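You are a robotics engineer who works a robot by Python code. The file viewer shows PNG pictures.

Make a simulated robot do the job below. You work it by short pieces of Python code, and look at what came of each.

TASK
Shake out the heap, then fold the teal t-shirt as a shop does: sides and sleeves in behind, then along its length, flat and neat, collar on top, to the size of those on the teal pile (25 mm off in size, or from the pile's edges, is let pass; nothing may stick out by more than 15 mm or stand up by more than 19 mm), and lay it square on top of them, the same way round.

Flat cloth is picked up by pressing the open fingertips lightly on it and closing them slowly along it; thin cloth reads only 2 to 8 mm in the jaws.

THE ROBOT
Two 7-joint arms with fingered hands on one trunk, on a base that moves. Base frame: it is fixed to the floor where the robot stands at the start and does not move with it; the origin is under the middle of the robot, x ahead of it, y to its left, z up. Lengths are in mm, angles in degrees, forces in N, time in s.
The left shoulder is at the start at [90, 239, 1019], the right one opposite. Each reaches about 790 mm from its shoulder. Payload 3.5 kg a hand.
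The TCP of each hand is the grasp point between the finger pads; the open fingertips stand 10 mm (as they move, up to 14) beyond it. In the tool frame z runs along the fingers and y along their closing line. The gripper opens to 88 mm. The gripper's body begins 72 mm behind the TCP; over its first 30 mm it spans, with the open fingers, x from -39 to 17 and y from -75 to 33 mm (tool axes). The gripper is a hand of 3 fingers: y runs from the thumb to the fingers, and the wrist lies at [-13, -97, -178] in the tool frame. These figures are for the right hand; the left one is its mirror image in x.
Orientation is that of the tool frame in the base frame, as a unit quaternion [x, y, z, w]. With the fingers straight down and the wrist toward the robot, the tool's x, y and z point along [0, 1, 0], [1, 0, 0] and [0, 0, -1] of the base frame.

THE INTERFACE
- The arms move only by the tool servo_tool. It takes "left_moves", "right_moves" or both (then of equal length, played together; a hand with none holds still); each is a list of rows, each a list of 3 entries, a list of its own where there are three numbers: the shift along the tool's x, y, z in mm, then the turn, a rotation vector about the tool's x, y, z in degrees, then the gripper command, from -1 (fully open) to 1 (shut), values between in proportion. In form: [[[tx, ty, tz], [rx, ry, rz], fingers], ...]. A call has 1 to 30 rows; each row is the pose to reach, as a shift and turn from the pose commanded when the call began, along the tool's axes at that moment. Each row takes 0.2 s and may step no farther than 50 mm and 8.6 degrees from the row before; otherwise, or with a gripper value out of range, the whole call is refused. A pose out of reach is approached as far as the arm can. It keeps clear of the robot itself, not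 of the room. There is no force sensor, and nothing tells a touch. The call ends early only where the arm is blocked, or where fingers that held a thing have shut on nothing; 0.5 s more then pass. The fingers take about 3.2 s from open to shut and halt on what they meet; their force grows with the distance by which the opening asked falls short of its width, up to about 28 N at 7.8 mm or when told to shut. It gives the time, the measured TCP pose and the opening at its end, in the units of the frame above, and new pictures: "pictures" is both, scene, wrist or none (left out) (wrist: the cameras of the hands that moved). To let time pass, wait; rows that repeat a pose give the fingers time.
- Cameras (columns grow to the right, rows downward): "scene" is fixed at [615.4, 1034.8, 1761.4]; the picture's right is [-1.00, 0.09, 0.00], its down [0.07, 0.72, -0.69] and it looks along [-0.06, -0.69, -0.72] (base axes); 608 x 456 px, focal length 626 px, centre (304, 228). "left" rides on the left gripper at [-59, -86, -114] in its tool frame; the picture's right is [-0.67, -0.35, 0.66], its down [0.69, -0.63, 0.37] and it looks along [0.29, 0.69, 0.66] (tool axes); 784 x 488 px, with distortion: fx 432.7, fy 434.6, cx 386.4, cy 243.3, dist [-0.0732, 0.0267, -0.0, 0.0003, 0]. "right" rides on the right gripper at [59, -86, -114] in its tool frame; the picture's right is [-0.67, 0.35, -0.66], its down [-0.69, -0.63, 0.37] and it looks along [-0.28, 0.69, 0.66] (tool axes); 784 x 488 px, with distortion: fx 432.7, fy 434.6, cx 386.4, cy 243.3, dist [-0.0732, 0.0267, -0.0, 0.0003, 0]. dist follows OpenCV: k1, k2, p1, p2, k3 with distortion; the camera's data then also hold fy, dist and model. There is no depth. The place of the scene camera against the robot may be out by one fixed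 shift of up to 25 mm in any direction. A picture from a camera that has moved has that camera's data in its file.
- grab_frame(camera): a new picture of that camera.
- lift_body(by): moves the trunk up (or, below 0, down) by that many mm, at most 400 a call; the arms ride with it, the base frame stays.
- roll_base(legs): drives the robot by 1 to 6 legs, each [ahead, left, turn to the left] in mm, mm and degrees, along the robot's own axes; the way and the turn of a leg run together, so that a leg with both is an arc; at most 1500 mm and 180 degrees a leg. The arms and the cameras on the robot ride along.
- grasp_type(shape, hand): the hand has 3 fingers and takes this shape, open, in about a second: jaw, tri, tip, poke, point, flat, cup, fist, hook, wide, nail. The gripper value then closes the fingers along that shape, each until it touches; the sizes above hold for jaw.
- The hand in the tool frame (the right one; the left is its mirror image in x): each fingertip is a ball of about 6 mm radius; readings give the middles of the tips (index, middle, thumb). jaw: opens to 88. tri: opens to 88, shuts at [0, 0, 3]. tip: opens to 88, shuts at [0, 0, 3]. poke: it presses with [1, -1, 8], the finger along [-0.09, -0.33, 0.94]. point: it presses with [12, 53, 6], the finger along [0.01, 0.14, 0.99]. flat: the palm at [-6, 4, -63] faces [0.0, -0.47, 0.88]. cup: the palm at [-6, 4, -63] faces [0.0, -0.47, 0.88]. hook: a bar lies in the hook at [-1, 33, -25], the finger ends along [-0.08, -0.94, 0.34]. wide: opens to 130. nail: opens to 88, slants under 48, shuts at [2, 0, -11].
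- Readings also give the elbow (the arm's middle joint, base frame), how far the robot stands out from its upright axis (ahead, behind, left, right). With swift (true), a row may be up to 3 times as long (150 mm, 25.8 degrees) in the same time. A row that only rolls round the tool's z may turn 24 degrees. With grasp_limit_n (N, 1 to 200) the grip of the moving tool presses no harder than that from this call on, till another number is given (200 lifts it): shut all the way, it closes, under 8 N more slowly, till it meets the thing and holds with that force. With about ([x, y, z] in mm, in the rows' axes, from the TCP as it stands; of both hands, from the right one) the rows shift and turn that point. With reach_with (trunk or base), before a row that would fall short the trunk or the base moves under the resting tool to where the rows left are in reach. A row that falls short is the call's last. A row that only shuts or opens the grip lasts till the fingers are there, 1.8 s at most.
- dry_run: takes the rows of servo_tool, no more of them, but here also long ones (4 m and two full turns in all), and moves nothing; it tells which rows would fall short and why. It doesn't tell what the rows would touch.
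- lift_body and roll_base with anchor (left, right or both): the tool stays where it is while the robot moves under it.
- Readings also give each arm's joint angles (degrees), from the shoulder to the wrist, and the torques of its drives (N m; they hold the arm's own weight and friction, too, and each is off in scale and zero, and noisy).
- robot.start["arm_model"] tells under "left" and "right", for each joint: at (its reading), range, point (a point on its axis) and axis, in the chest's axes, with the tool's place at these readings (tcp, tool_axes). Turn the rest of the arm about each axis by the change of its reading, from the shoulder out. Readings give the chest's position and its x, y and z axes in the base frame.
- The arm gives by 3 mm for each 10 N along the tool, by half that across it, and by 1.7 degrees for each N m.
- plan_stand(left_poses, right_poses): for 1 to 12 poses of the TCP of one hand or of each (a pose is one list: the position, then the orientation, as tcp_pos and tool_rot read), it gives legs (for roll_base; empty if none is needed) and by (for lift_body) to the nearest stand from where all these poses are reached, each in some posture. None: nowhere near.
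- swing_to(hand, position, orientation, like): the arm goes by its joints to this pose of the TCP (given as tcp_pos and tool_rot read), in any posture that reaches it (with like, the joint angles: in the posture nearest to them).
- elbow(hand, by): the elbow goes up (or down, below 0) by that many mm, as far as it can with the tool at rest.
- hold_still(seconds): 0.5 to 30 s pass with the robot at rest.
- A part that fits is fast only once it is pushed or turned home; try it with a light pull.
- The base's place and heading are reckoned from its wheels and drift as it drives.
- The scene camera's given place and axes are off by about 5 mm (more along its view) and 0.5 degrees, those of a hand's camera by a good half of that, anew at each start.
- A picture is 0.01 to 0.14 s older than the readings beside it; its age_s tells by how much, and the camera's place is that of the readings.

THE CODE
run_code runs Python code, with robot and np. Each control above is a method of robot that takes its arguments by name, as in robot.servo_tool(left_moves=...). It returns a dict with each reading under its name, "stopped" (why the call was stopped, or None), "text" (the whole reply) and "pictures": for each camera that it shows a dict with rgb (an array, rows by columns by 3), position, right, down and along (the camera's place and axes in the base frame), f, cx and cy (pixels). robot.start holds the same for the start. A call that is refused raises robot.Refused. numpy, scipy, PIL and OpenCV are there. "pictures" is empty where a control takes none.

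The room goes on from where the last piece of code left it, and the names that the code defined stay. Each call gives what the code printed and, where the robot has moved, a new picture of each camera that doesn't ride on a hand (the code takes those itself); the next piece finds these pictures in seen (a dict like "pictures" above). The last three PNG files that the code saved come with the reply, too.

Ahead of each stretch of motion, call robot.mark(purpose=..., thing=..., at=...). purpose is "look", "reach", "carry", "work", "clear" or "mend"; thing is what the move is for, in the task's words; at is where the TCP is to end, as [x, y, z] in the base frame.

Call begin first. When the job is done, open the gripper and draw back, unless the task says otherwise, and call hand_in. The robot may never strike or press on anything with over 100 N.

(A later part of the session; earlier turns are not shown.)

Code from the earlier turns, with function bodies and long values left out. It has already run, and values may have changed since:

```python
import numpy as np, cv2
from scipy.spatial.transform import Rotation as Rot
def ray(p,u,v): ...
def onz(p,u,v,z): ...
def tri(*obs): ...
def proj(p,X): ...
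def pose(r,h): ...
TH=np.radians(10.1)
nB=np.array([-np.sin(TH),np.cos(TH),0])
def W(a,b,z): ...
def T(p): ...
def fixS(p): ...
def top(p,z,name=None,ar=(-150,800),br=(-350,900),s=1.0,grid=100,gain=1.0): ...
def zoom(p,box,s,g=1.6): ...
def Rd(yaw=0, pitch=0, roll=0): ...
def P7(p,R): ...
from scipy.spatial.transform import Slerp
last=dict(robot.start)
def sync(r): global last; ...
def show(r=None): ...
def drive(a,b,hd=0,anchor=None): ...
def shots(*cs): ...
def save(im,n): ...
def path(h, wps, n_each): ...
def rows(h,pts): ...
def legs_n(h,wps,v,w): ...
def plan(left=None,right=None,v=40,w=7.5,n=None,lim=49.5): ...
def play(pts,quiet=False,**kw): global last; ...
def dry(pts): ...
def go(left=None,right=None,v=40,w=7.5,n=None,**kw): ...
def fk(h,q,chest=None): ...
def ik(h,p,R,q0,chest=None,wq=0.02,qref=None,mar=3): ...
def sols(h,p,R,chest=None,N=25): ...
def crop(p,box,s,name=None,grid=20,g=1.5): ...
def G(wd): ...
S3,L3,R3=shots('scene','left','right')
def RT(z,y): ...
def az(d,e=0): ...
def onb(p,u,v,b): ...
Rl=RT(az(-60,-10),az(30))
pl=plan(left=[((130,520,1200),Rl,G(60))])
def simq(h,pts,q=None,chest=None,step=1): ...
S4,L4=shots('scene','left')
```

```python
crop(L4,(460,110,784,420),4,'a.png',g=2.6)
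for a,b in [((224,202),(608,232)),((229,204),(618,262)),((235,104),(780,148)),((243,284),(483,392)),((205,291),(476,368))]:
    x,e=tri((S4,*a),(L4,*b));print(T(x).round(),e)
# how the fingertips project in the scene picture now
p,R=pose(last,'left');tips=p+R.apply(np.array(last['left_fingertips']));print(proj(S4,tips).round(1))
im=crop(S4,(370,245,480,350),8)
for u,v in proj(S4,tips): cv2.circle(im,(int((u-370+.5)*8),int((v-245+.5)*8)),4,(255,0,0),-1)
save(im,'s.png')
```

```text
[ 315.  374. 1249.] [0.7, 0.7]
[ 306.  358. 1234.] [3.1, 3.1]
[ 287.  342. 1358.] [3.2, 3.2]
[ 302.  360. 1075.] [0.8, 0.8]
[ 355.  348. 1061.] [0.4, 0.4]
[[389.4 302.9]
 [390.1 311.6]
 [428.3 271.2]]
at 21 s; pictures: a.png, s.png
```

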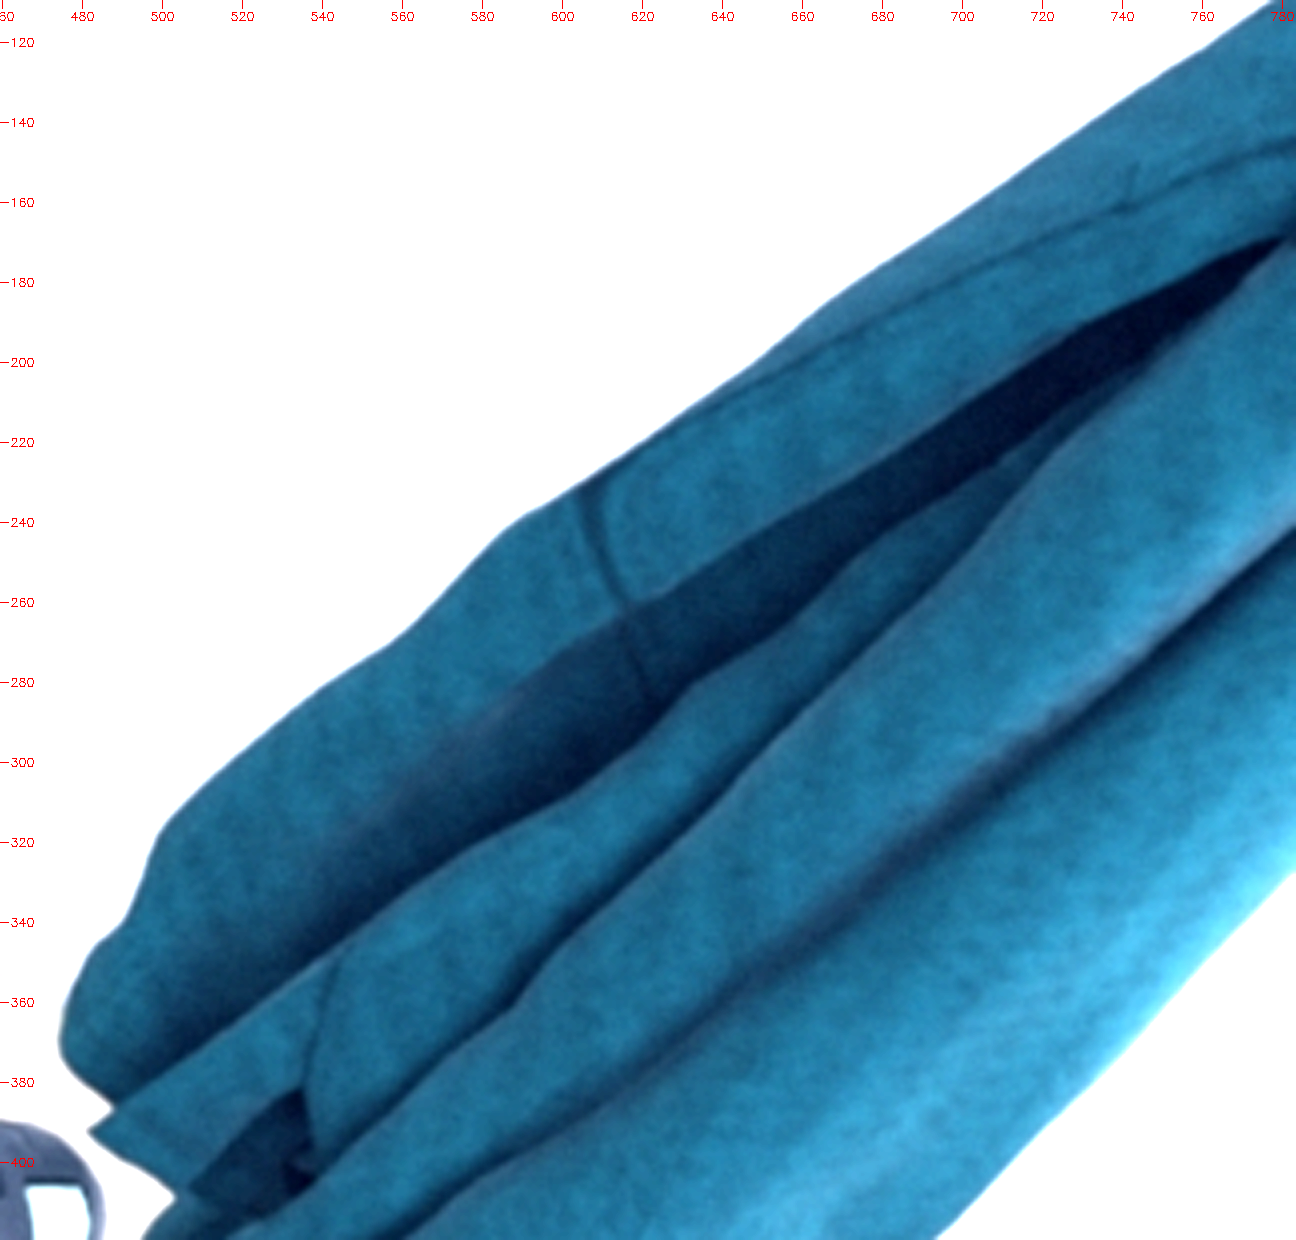

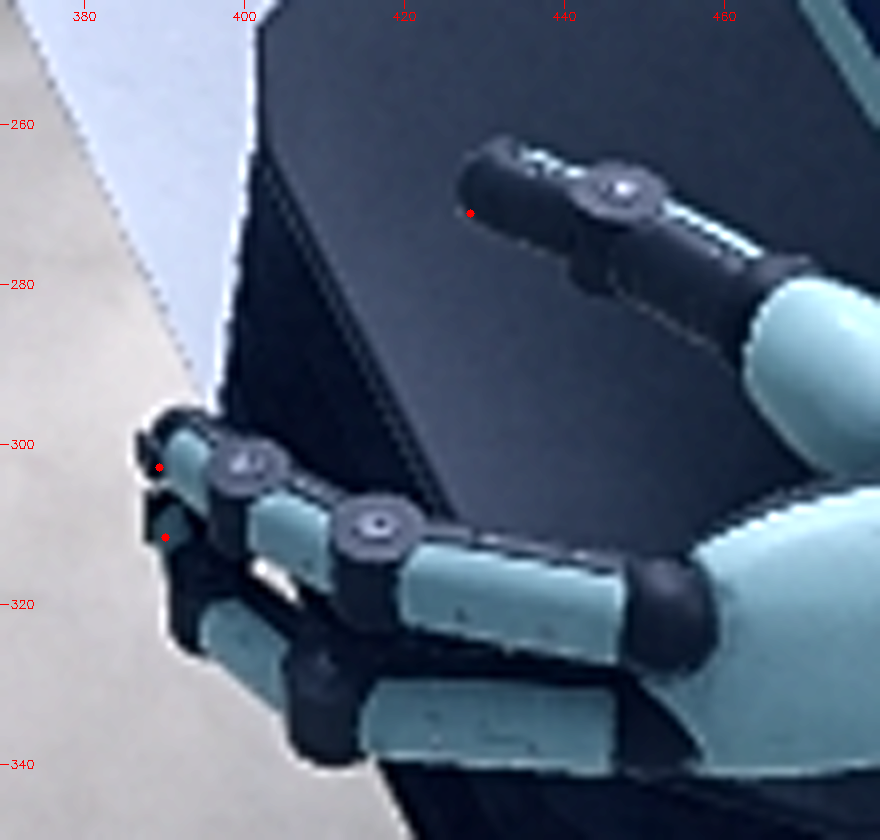

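```python
def fixS(p):
    q=dict(p);q['position']=p['position']-5.5*p['right']+6*p['down'];return q
Rl=RT(az(-42,-5),az(48))
tg=np.array([322,366,1258.]);pre=tg-55*az(-42,-5)
robot.mark(purpose='reach',thing='teal t-shirt',at=W(*tg).tolist())
pl=plan(left=[(pre,Rl,G(50))]);dry(pl)
r=play(pl)
S5,L5=shots('scene','left')
def dots(im,p,X,box,s,col=(255,0,0)):
    for u,v in proj(p,X): cv2.circle(im,(int((u-box[0]+.5)*s),int((v-box[1]+.5)*s)),4,col,-1)
    return im
def tipsW(h):
    p,R=pose(last,h);return p+R.apply(np.array(last[h+'_fingertips']))
bx=(160,80,360,300);save(dots(crop(S5,bx,5),S5,np.vstack([tipsW('left'),W(*tg)]),bx,5),'s.png')
bx=(0,0,784,488);save(dots(crop(L5,bx,1.9,grid=40,g=1.8),L5,np.vstack([tipsW('left'),W(*tg)]),bx,1.9),'a.png')
```

```text
6 rows: left hand would fall short: row 6 (row 6: joint 1, 7 at its end (1 is at the shoulder); short by 33.0 mm and 3.0 degrees; another posture of the arm reaches the last pose; with reach_with the robot looks for a place from which the rows are in reach)
left fingertips at the last pose, as now bent (base frame): [[646.0, 546.0, 1269.0], [644.0, 548.0, 1255.0], [607.0, 487.0, 1264.0]]
stopped None t 24.3 base [113.3, 253.3, 10.0] trunk [-112.0, 343.0] chest [177.0, 267.6, 1023.8]
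left T [ 255.6  421.5 1255. ] dcmd [-28.6  14.   -7.8] dR 3.5 w 49.5 elbowT [ -46.  716. 1136.] q [-67.0, 126.0, 132.0, 122.0, 78.0, -80.0, 172.0]
right T [ 259.2  289.8 1531.4] dcmd [-0.7 -0.3  1.4] dR 0.2 w 0.0 elbowT [   3.   -7. 1306.] q [165.0, 41.0, -82.0, 68.0, -164.0, 62.0, -117.0]
at 25 s; pictures: scene, s.png, a.png
```

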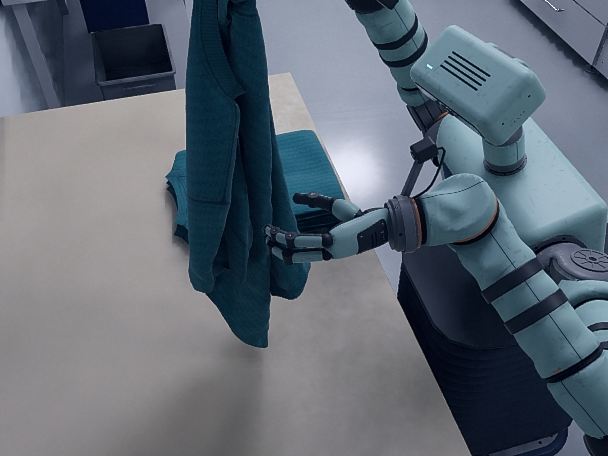

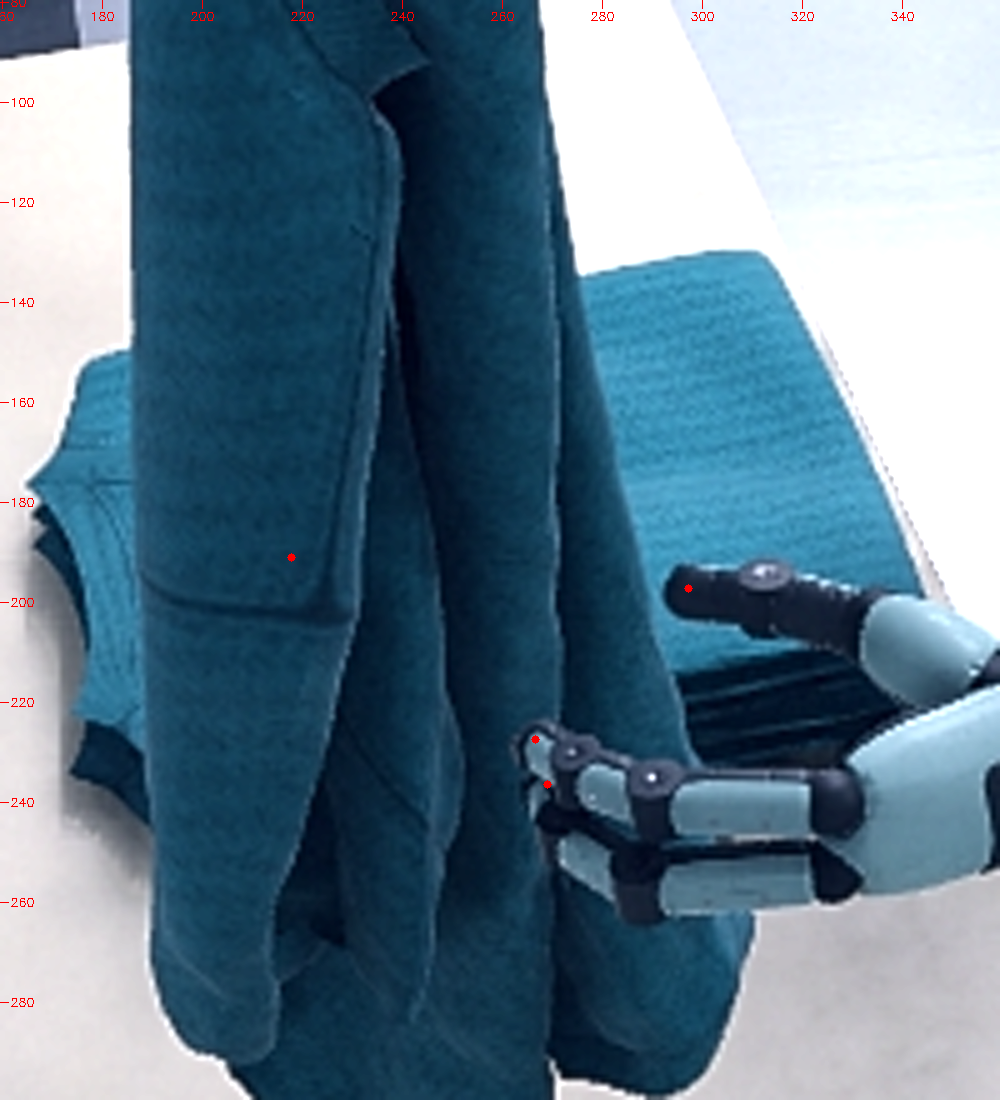

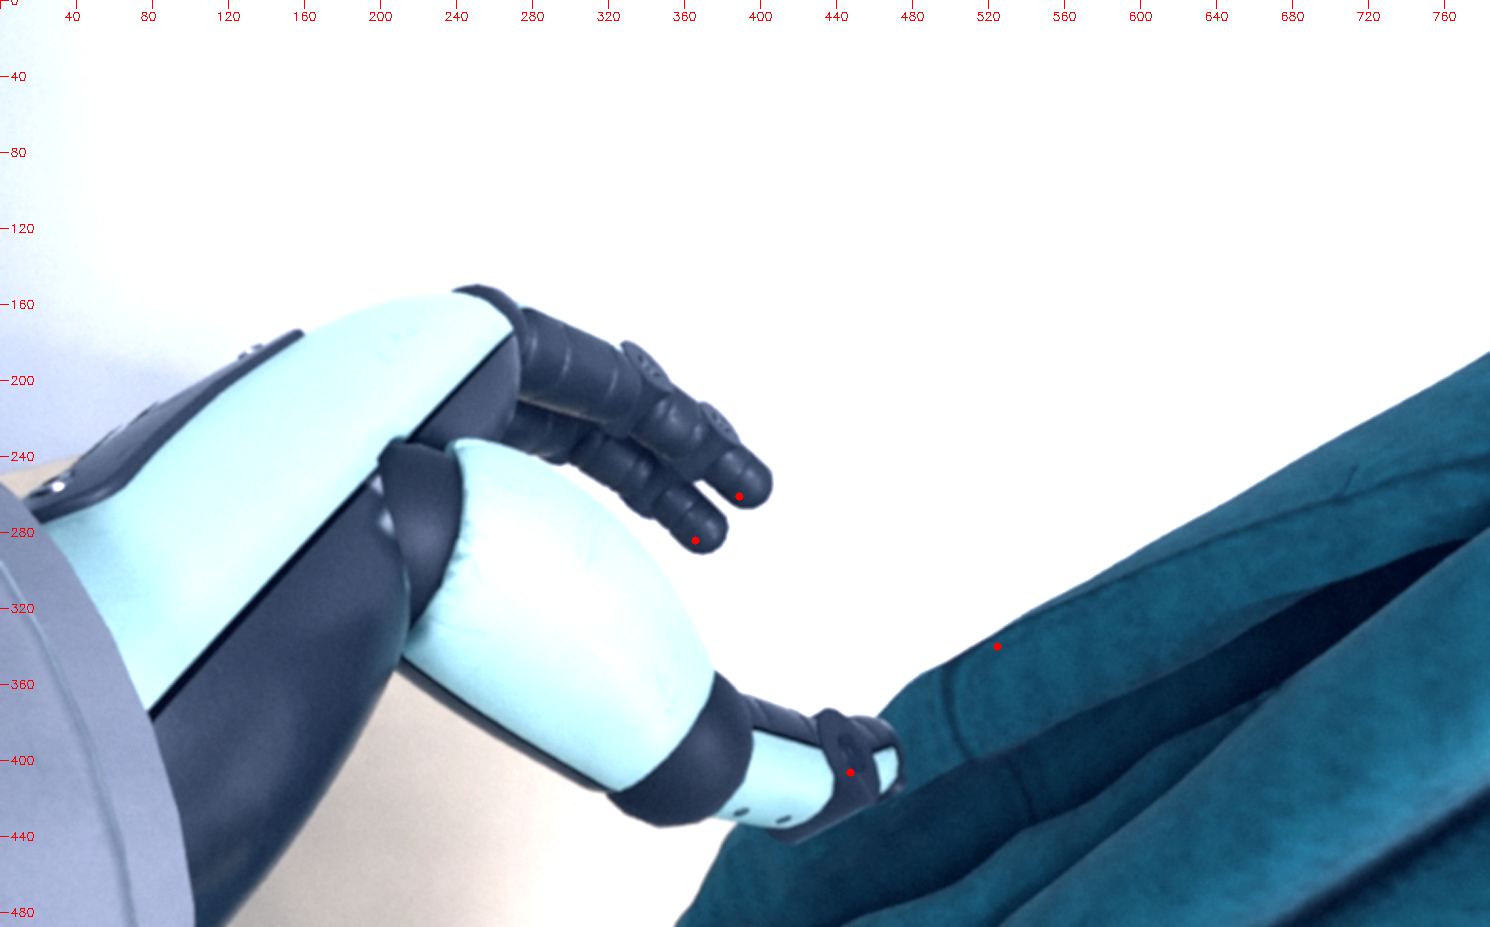

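```python
sync(last)
def seq(h,q,poses,chest=None,n=6,mar=3):
    # follow a chain of (Tpos,Rot) from posture q; returns q at each and worst error
    out=[];a,B,_=fk(h,q,chest);p0,R0=a,Rot.from_matrix(B)
    for p,R in poses:
        p=W(*p);sl=Slerp([0,1],Rot.concatenate([R0,R]));worst=0
        for t in np.linspace(0,1,n+1)[1:]:
            q,e=ik(h,p0+(p-p0)*t,sl(t),q,chest,mar=mar);worst=max(worst,e)
        out.append(np.r_[q,worst].round());p0,R0=p,R
    return np.array(out)
ss=sols('left',W(*pre),Rl,N=40);prev=None
for q in ss:
    if prev is not None and np.abs(q-prev).max()<18: continue
    prev=q
    print(q.round(),'elbow',T(fk('left',q)[2][3]).round())
    print(seq('left',q,[(tg,Rl),((250,430,1530),Rd(-10,70)),((200,430,1100),Rd(0,20)),((100,430,815),Rd(0,0))]))
```

```text
[  22.  144.   28.  118.   72.  -45. -169.] elbow [-133.  638. 1263.]
[[  -4.  144.   54.  109.   70.  -56. -169.    0.]
 [  -9.  144.   90.   70. -122.   52. -152.   77.]
 [  -9.  127.   69.  127. -121.   86. -131.    0.]
 [ -63.  135.   75.  141. -143.   79. -108.   46.]]
[  92.   43.   -0.  123.   78. -136.  169.] elbow [ 136.  579. 1014.]
[[  93.   40.   -8.  116.   65. -124.  164.    0.]
 [ 137.   53.  -18.   75.   66.  -93.   50.    0.]
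 [ 108.   86.  -39.  135.  117. -118.  113.    0.]
 [  45.   47.  -17.  141.  120. -161.  131.   67.]]
[ 112.  -15.   42.  124.   20. -134.  100.] elbow [ 106.  292. 1027.]
[[ 107.  -16.   37.  117.   13. -119.   99.    0.]
 [ 137.   29.   16.   75.   41. -107.   32.    0.]
 [ 123.  -20.   59.  129.    6. -161.   11.   41.]
 [ 146.  -20.  144.  141.  -37.  -89.  -69.   79.]]
[  -3.  132.   60.  116. -139.   63.  -30.] elbow [ -83.  679. 1216.]
[[ -15.  141.   68.  108. -143.   62.  -26.    0.]
 [  -9.  144.   90.   70. -122.   52. -152.   20.]
 [  -9.  127.   68.  127. -121.   86. -131.    0.]
 [ -63.  135.   75.  141. -143.   79. -108.   46.]]
[  22.  143.   29.  118. -131.   46.  -14.] elbow [-131.  641. 1261.]
[[  -4.  144.   54.  109. -139.   56.  -19.    0.]
 [  -9.  144.   90.   70. -122.   52. -152.   20.]
 [ -10.  127.   70.  127. -121.   87. -131.    0.]
 [ -63.  135.   75.  141. -143.   79. -108.   46.]]
[  92.   35.    4.  123.  145.  142. -125.] elbow [ 147.  546. 1002.]
[[  92.   28.    1.  116.  144.  130. -119.    0.]
 [ 130.   46.  -17.   87.  161.   98. -169.   71.]
 [  97.   67.  -30.  141.  161.  161. -169.   73.]
 [  57.   54.  -36.  141.  161.  155. -169.   74.]]
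[  93.   24.   11.  123.  129.  149. -144.] elbow [155. 490. 990.]
[[  94.   14.   10.  116.  131.  133. -136.    0.]
 [ 130.   46.  -17.   87.  161.   98. -169.   71.]
 [  97.   67.  -30.  141.  161.  161. -169.   73.]
 [  57.   54.  -36.  141.  161.  155. -169.   74.]]
[  98.    8.   21.  123.  112.  151. -163.] elbow [151. 410. 989.]
[[  97.    2.   19.  116.  122.  131. -148.    0.]
 [ 130.   46.  -17.   87.  161.   98. -169.   71.]
 [  97.   67.  -30.  141.  161.  161. -169.   73.]
 [  57.   54.  -36.  141.  161.  155. -169.   74.]]
[ 105.   79.  -33.  124. -161.   98.  -61.] elbow [  35.  692. 1118.]
[[ 120.   76.  -57.  118. -161.   89.  -50.    0.]
 [ 157.   71.  -65.   76. -137.   69. -160.    0.]
 [ 140.   93.  -78.  136. -131.   99. -134.    0.]
 [  53.   67.  -30.  141. -161.  122. -151.   70.]]
[ 130.   89.  -66.  125. -151.   83.  -45.] elbow [ -16.  702. 1170.]
[[ 130.   79.  -69.  118. -157.   84.  -43.    0.]
 [ 163.   72.  -75.   76. -132.   65. -156.    0.]
 [ 149.   94.  -88.  136. -129.   95. -132.    0.]
 [  53.   67.  -30.  141. -161.  122. -151.   70.]]
[ 146.   91.  -84.  125. -149.   77.  -39.] elbow [ -36.  700. 1190.]
[[ 143.   81.  -86.  118. -154.   77.  -35.    0.]
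 [ 167.   73.  -81.   76. -128.   62. -154.    0.]
 [ 155.   94.  -94.  136. -128.   93. -131.    0.]
 [ 149.   65. -144.  141. -133.   52.  -86.   70.]]
at 25 s; pictures: none, as the robot has not moved
```

```python
q0=np.array(last['left_joint angles'])
pre2=tg-110*az(-42,-5)+np.array([0,15,0])
for like in [(130,89,-66,125,-151,83,-45),(105,79,-33,124,-161,98,-61),(146,91,-84,125,-149,77,-39)]:
    q1,e=ik('left',W(*pre2),Rl,like);print(q1.round(),e)
    for t in np.linspace(0,1,9):
        a,B,pts=fk('left',q0+(q1-q0)*t);print('  ',T(a).round(),T(pts[3]).round(),T(pts[5]).round())
```

```text
[ 131.  103.  -63.  130. -140.   77.  -49.] 0.004743373086439904
   [ 252.  419. 1258.] [ -45.  715. 1136.] [  58.  478. 1263.]
   [ 222.  391. 1320.] [ -67.  714. 1160.] [  44.  471. 1266.]
   [ 185.  374. 1352.] [ -93.  719. 1169.] [  34.  481. 1268.]
   [ 159.  370. 1354.] [-113.  727. 1164.] [  29.  500. 1268.]
   [ 152.  376. 1335.] [-123.  737. 1151.] [  28.  521. 1267.]
   [ 164.  387. 1307.] [-119.  744. 1138.] [  32.  534. 1264.]
   [ 190.  401. 1278.] [-106.  746. 1131.] [  38.  535. 1263.]
   [ 220.  422. 1260.] [ -89.  742. 1136.] [  44.  523. 1265.]
   [ 241.  454. 1268.] [ -78.  734. 1153.] [  43.  502. 1270.]
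[  95.   93.  -20.  128. -147.   91.  -61.] 0.011157912391480772
   [ 252.  419. 1258.] [ -45.  715. 1136.] [  58.  478. 1263.]
   [ 217.  399. 1330.] [ -70.  718. 1155.] [  41.  480. 1270.]
   [ 172.  385. 1366.] [ -96.  726. 1158.] [  28.  495. 1274.]
   [ 140.  381. 1366.] [-114.  737. 1148.] [  19.  516. 1275.]
   [ 131.  386. 1344.] [-120.  746. 1130.] [  16.  537. 1272.]
   [ 147.  398. 1311.] [-111.  753. 1111.] [  19.  550. 1267.]
   [ 179.  414. 1279.] [ -89.  753. 1098.] [  28.  549. 1263.]
   [ 215.  433. 1261.] [ -59.  746. 1098.] [  38.  533. 1264.]
   [ 241.  454. 1268.] [ -30.  731. 1114.] [  43.  502. 1270.]
[ 148.  103.  -82.  130. -140.   74.  -47.] 0.0038720509392577897
   [ 252.  419. 1258.] [ -45.  715. 1136.] [  58.  478. 1263.]
   [ 223.  390. 1319.] [ -68.  713. 1162.] [  44.  469. 1265.]
   [ 188.  376. 1350.] [ -95.  718. 1171.] [  35.  480. 1266.]
   [ 164.  376. 1353.] [-116.  727. 1166.] [  31.  502. 1267.]
   [ 159.  384. 1336.] [-125.  737. 1152.] [  31.  524. 1265.]
   [ 171.  393. 1308.] [-121.  744. 1139.] [  36.  537. 1263.]
   [ 195.  403. 1279.] [-107.  745. 1134.] [  43.  536. 1262.]
   [ 223.  421. 1260.] [ -93.  741. 1142.] [  47.  522. 1265.]
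   [ 241.  454. 1268.] [ -88.  733. 1160.] [  43.  502. 1270.]
at 25 s; pictures: none, as the robot has not moved
```

```python
def swing(h,p,R,like):
    r=robot.swing_to(hand=h,position=W(*p).tolist(),orientation=R.as_quat().tolist(),like=[float(x) for x in like]);sync(r);show(r);return r
def ok(pts):
    N=len(next(iter(pts.values())));idx=sorted(set(np.linspace(0,N-1,min(N,30)).round().astype(int)))
    t=robot.dry_run(**{h+'_moves':rows(h,[x[i] for i in idx]) for h,x in pts.items()})['text']
    good='fall short' not in t
    if not good: print(N,'rows:',t[:900])
    return good
def go(left=None,right=None,v=40,w=7.5,n=None,**kw):
    pl=plan(left,right,v,w,n)
    if not ok(pl): raise RuntimeError('not in reach')
    return play(pl,**kw)
r=swing('left',pre,Rl,(125,89,-60,125,-151,83,-45))
S5,L5=shots('scene','left')
bx=(160,80,360,300);save(dots(crop(S5,bx,4),S5,np.vstack([tipsW('left'),W(*tg)]),bx,4),'s.png')
bx=(0,0,784,488);save(dots(crop(L5,bx,1.9,grid=40,g=1.8),L5,np.vstack([tipsW('left'),W(*tg)]),bx,1.9),'a.png')
```

```text
stopped None t 29.9 base [113.3, 253.3, 10.0] trunk [-112.0, 343.0] chest [177.5, 267.6, 1023.4]
left T [ 281.6  402.8 1262.7] dcmd [0. 0. 0.] dR 0.0 w 49.5 elbowT [  -7.  700. 1161.] q [124.0, 87.0, -57.0, 125.0, -152.0, 87.0, -49.0]
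right T [ 259.6  289.8 1531.2] dcmd [0. 0. 0.] dR 0.0 w 0.0 elbowT [   3.   -7. 1305.] q [165.0, 41.0, -82.0, 68.0, -164.0, 62.0, -117.0]
at 30 s; pictures: scene, s.png, a.png
```

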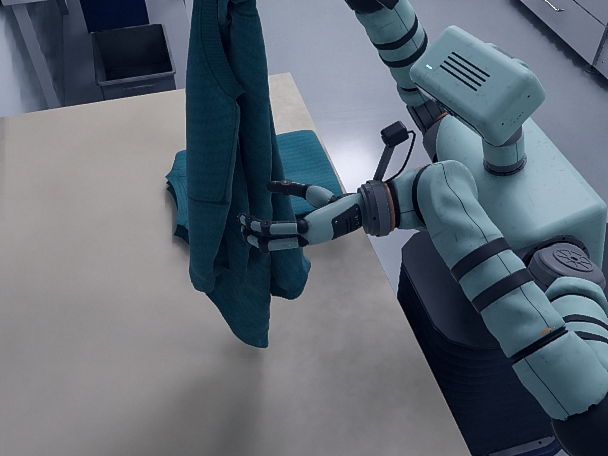

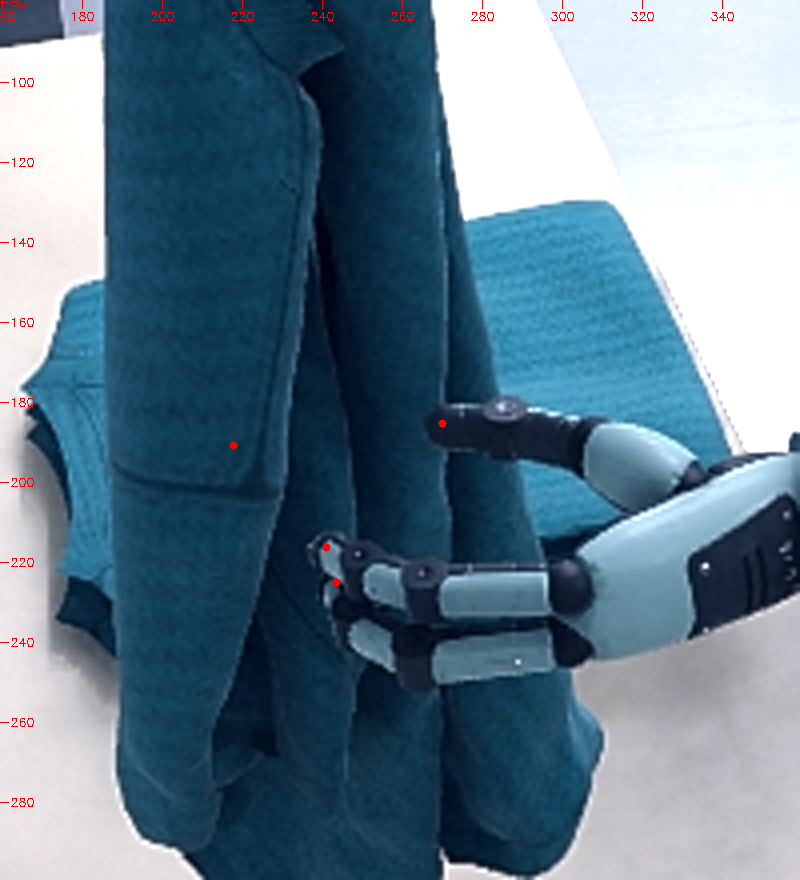

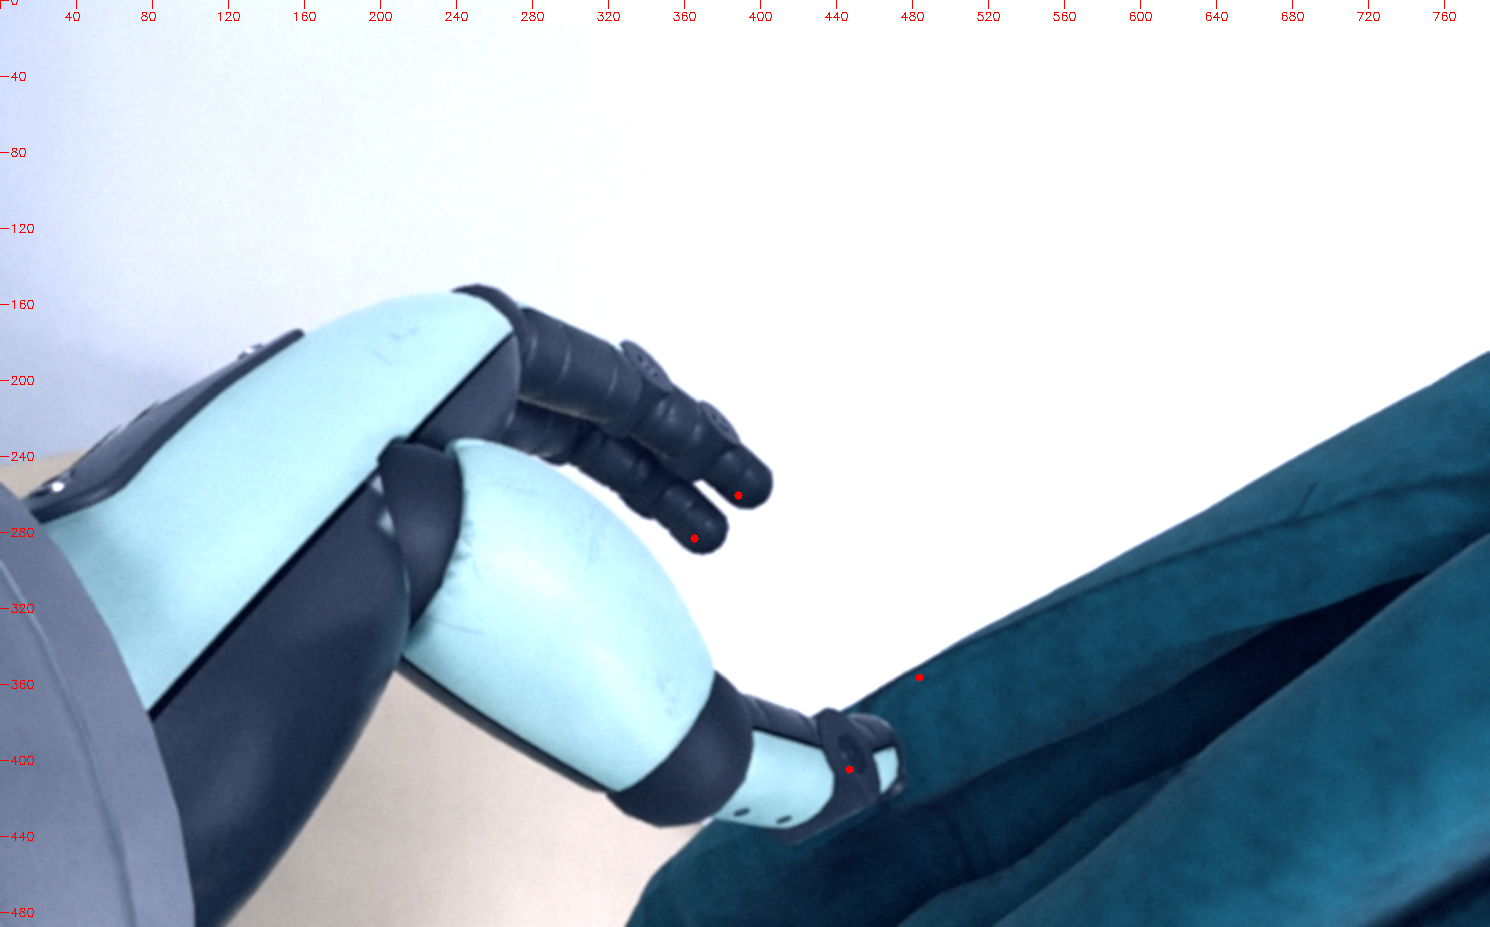

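```python
tg=np.array([324,358,1257.])
r=go(left=[(tg-28*az(-42,-5),None,G(54)),(tg,None,G(54))],n=[2,2],quiet=True)
S6,L6=shots('scene','left')
r=go(left=[(None,None,1),(None,None,1)],n=[1,1])
S7,L7=shots('scene','left')
bx=(160,80,360,300);save(np.hstack([crop(S6,bx,3.5),crop(S7,bx,3.5)]),'s.png')
bx=(0,0,784,488);save(np.vstack([crop(L6,bx,1.3,grid=40,g=1.8),crop(L7,bx,1.3,grid=40,g=1.8)]),'a.png')
```

```text
stopped None t 35.5 base [113.3, 253.3, 10.0] trunk [-112.0, 343.0] chest [177.7, 267.5, 1023.4]
left T [ 323.6  358.3 1257.2] dcmd [-0.4  0.2  0.2] dR 0.2 w 0.0 elbowT [  41.  662. 1166.] q [125.0, 76.0, -61.0, 117.0, -160.0, 89.0, -47.0]
right T [ 259.5  289.7 1531.3] dcmd [-0.1 -0.1  0.1] dR 0.2 w 0.0 elbowT [   3.   -7. 1306.] q [165.0, 41.0, -82.0, 68.0, -164.0, 62.0, -117.0]
at 36 s; pictures: scene, s.png, a.png
```

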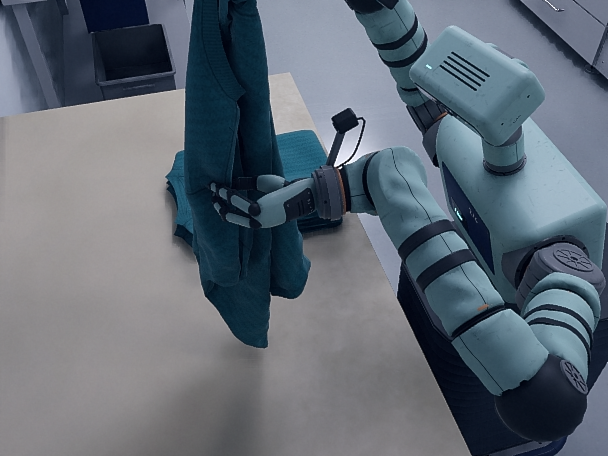

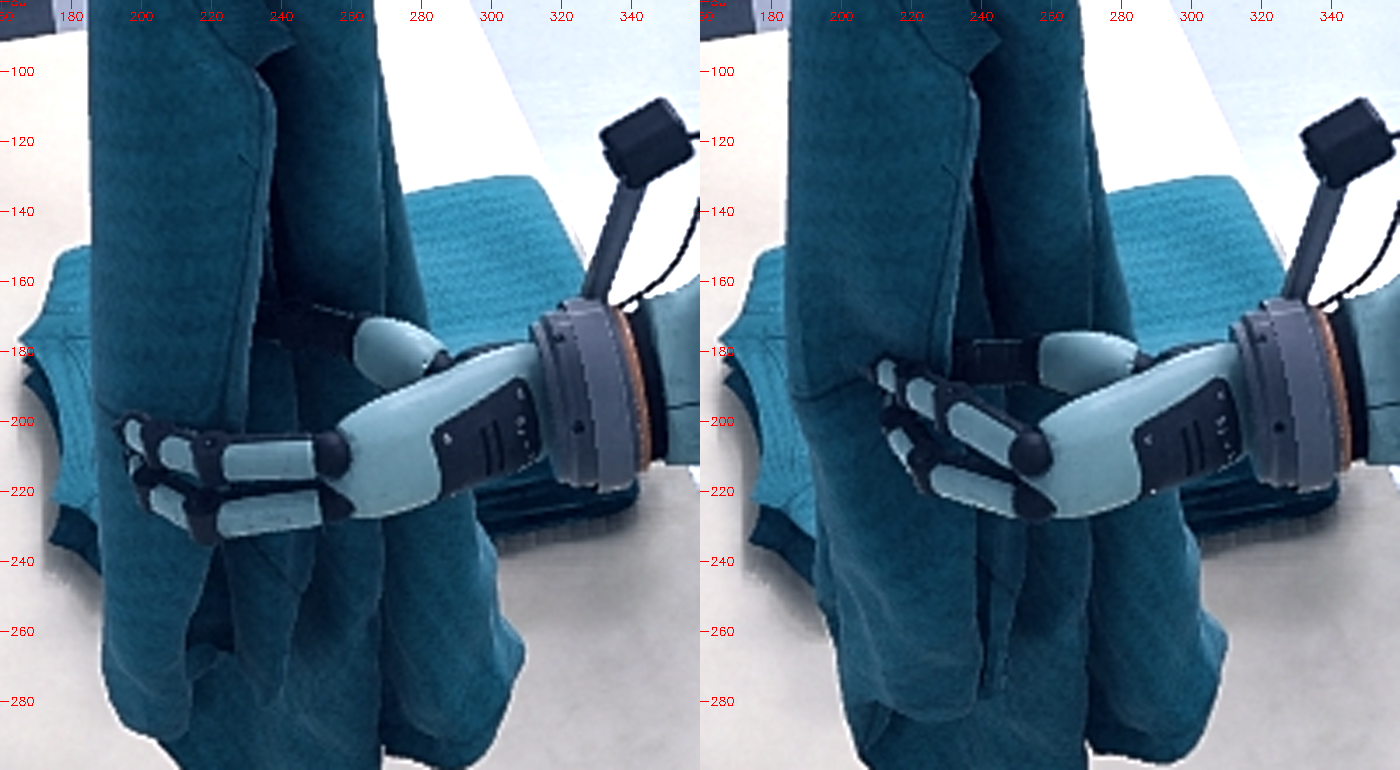

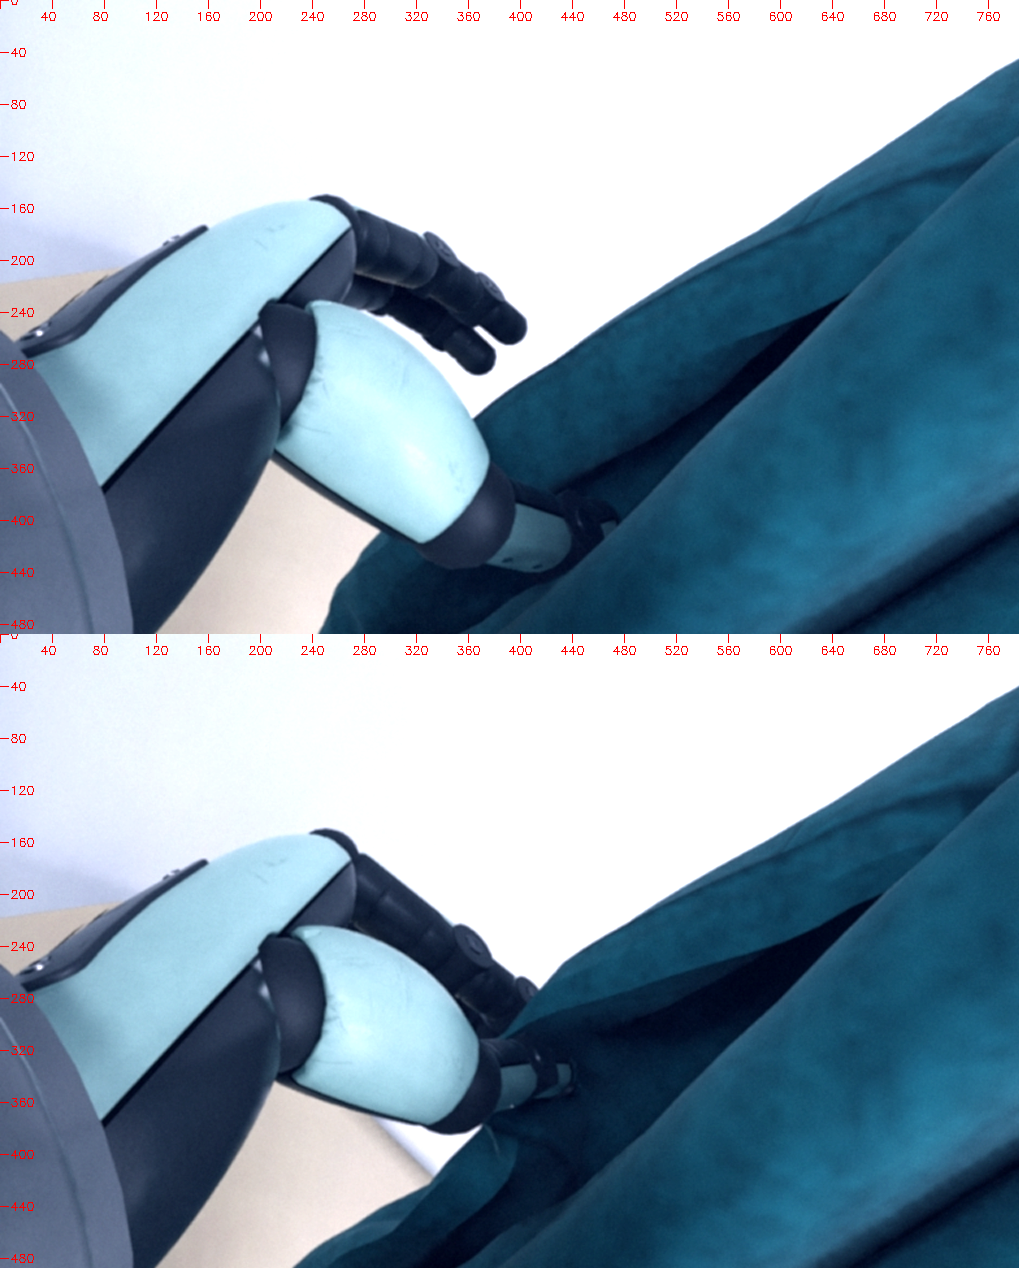

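```python
robot.mark(purpose='work',thing='teal t-shirt',at=W(280,410,1535).tolist())
Rr_=RT(az(35,-15),az(-50,30))
r=go(left=[((300,440,1400),RT(az(-25,-15),az(50,45)),None),((280,410,1535),Rd(-10,70),None)],
     right=[((265,215,1450),RT(az(25,-10),az(-45,60)),None),((270,200,1340),Rr_,None)],v=30)
S8,L8,R8=shots('scene','left','right')
crop(S8,(120,0,400,380),3.3,'s.png')
bx=(0,0,784,488);save(np.vstack([crop(L8,bx,1.3,grid=40,g=1.8),crop(R8,bx,1.3,grid=40,g=1.8)]),'a.png')
```

```text
stopped None t 39.3 base [113.3, 253.3, 10.0] trunk [-112.0, 343.0] chest [177.8, 267.3, 1022.8]
left T [ 278.7  408.7 1534.9] dcmd [-1.1 -1.5 -0.1] dR 0.3 w 0.0 elbowT [  -8.  598. 1273.] q [159.0, 66.0, -70.0, 70.0, -136.0, 65.0, -158.0]
right T [ 269.6  199.  1340.2] dcmd [-0.3 -1.1  0.2] dR 0.2 w 0.0 elbowT [  14. -120. 1267.] q [157.0, 63.0, -83.0, 108.0, -159.0, 94.0, -69.0]
at 41 s; pictures: scene, s.png, a.png
```

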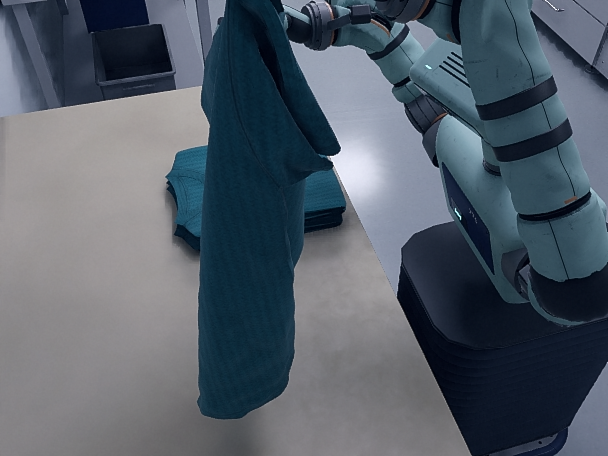

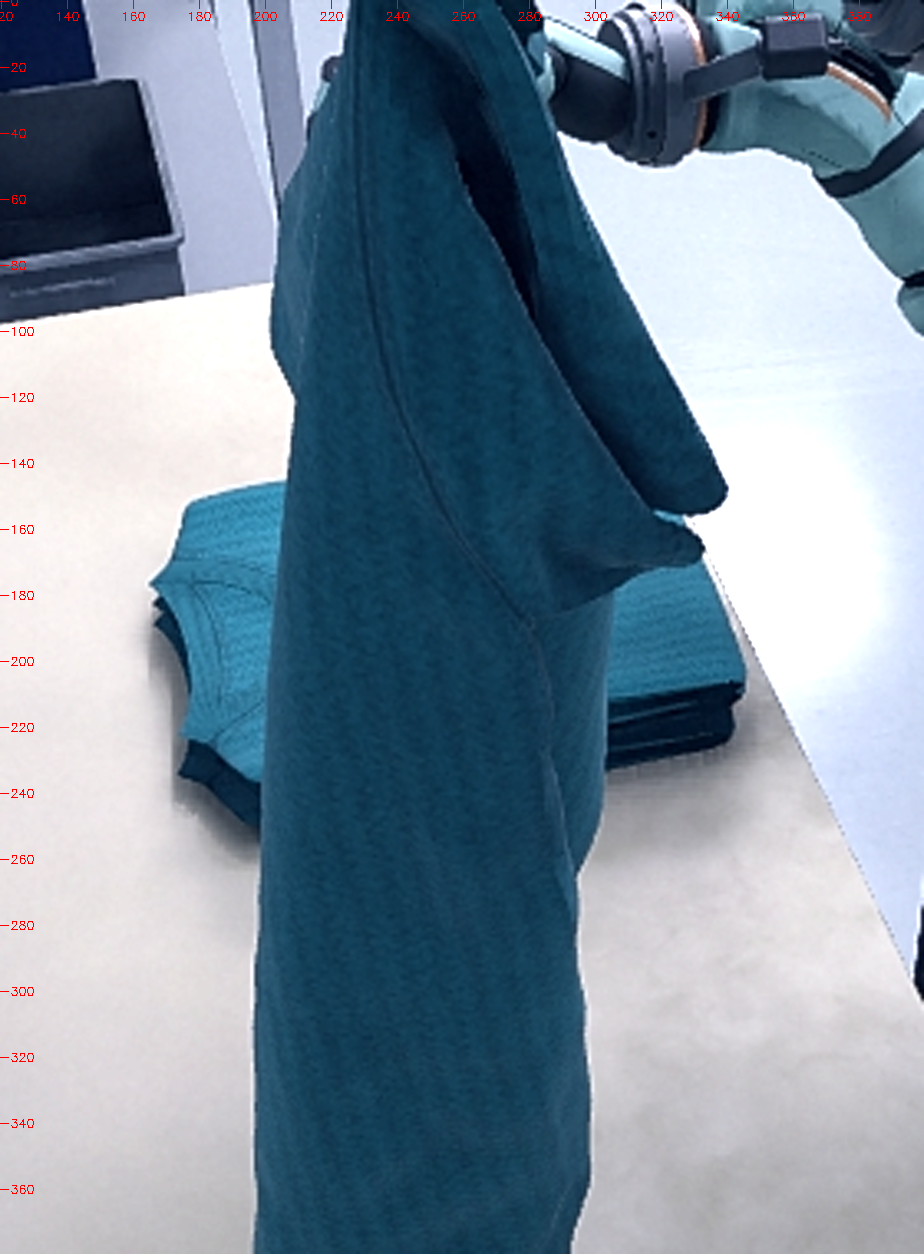

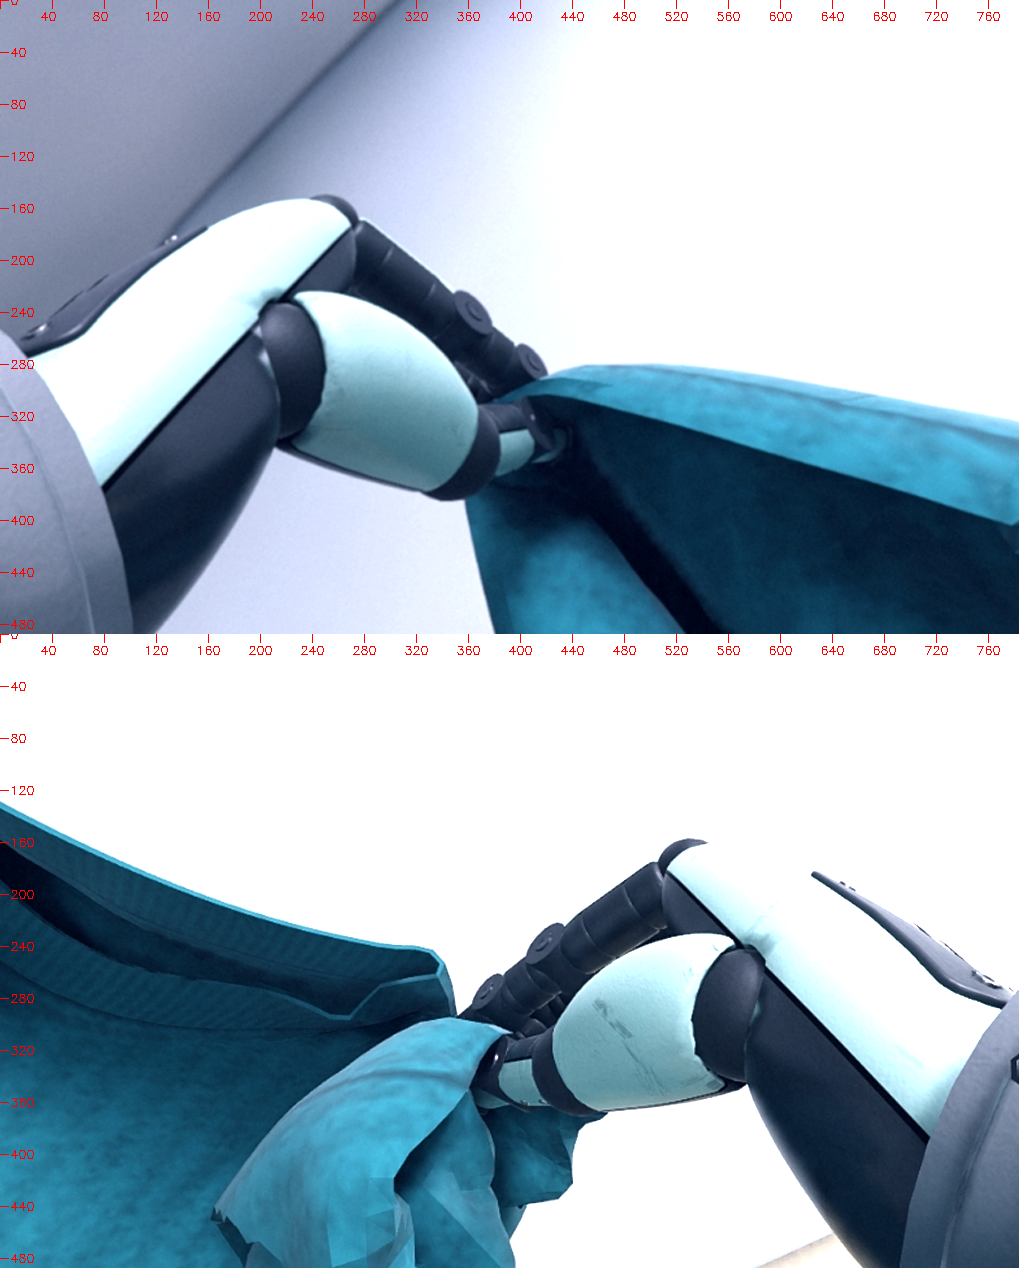

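```python
robot.mark(purpose='reach',thing='teal t-shirt',at=W(170,170,1130).tolist())
pl=plan(right=[((270,235,1310),None,G(40)),((262,238,1305),None,G(70)),((190,170,1270),RT(az(45,-12),az(-45,15)),G(70)),((170,170,1130),RT(az(55,-10),az(-35)),G(60))],n=[5,4,4,5])
if ok(pl): r=play(pl)
S9,R9=shots('scene','right')
crop(S9,(120,0,400,440),2.8,'s.png')
crop(R9,bx,1.9,'a.png',grid=40,g=1.8)
```

```text
18 rows: right hand would fall short: row 17, 18 (row 17: joint 4, 5 at its end (1 is at the shoulder); short by 32.0 mm and 3.0 degrees; the last pose is in reach with the trunk moved by -50.0 mm; with reach_with the robot looks for a place from which the rows are in reach)
right fingertips at the last pose, as now bent (base frame): [[563.0, 273.0, 1134.0], [568.0, 268.0, 1119.0], [552.0, 275.0, 1124.0]]
at 42 s; pictures: scene, s.png, a.png
```

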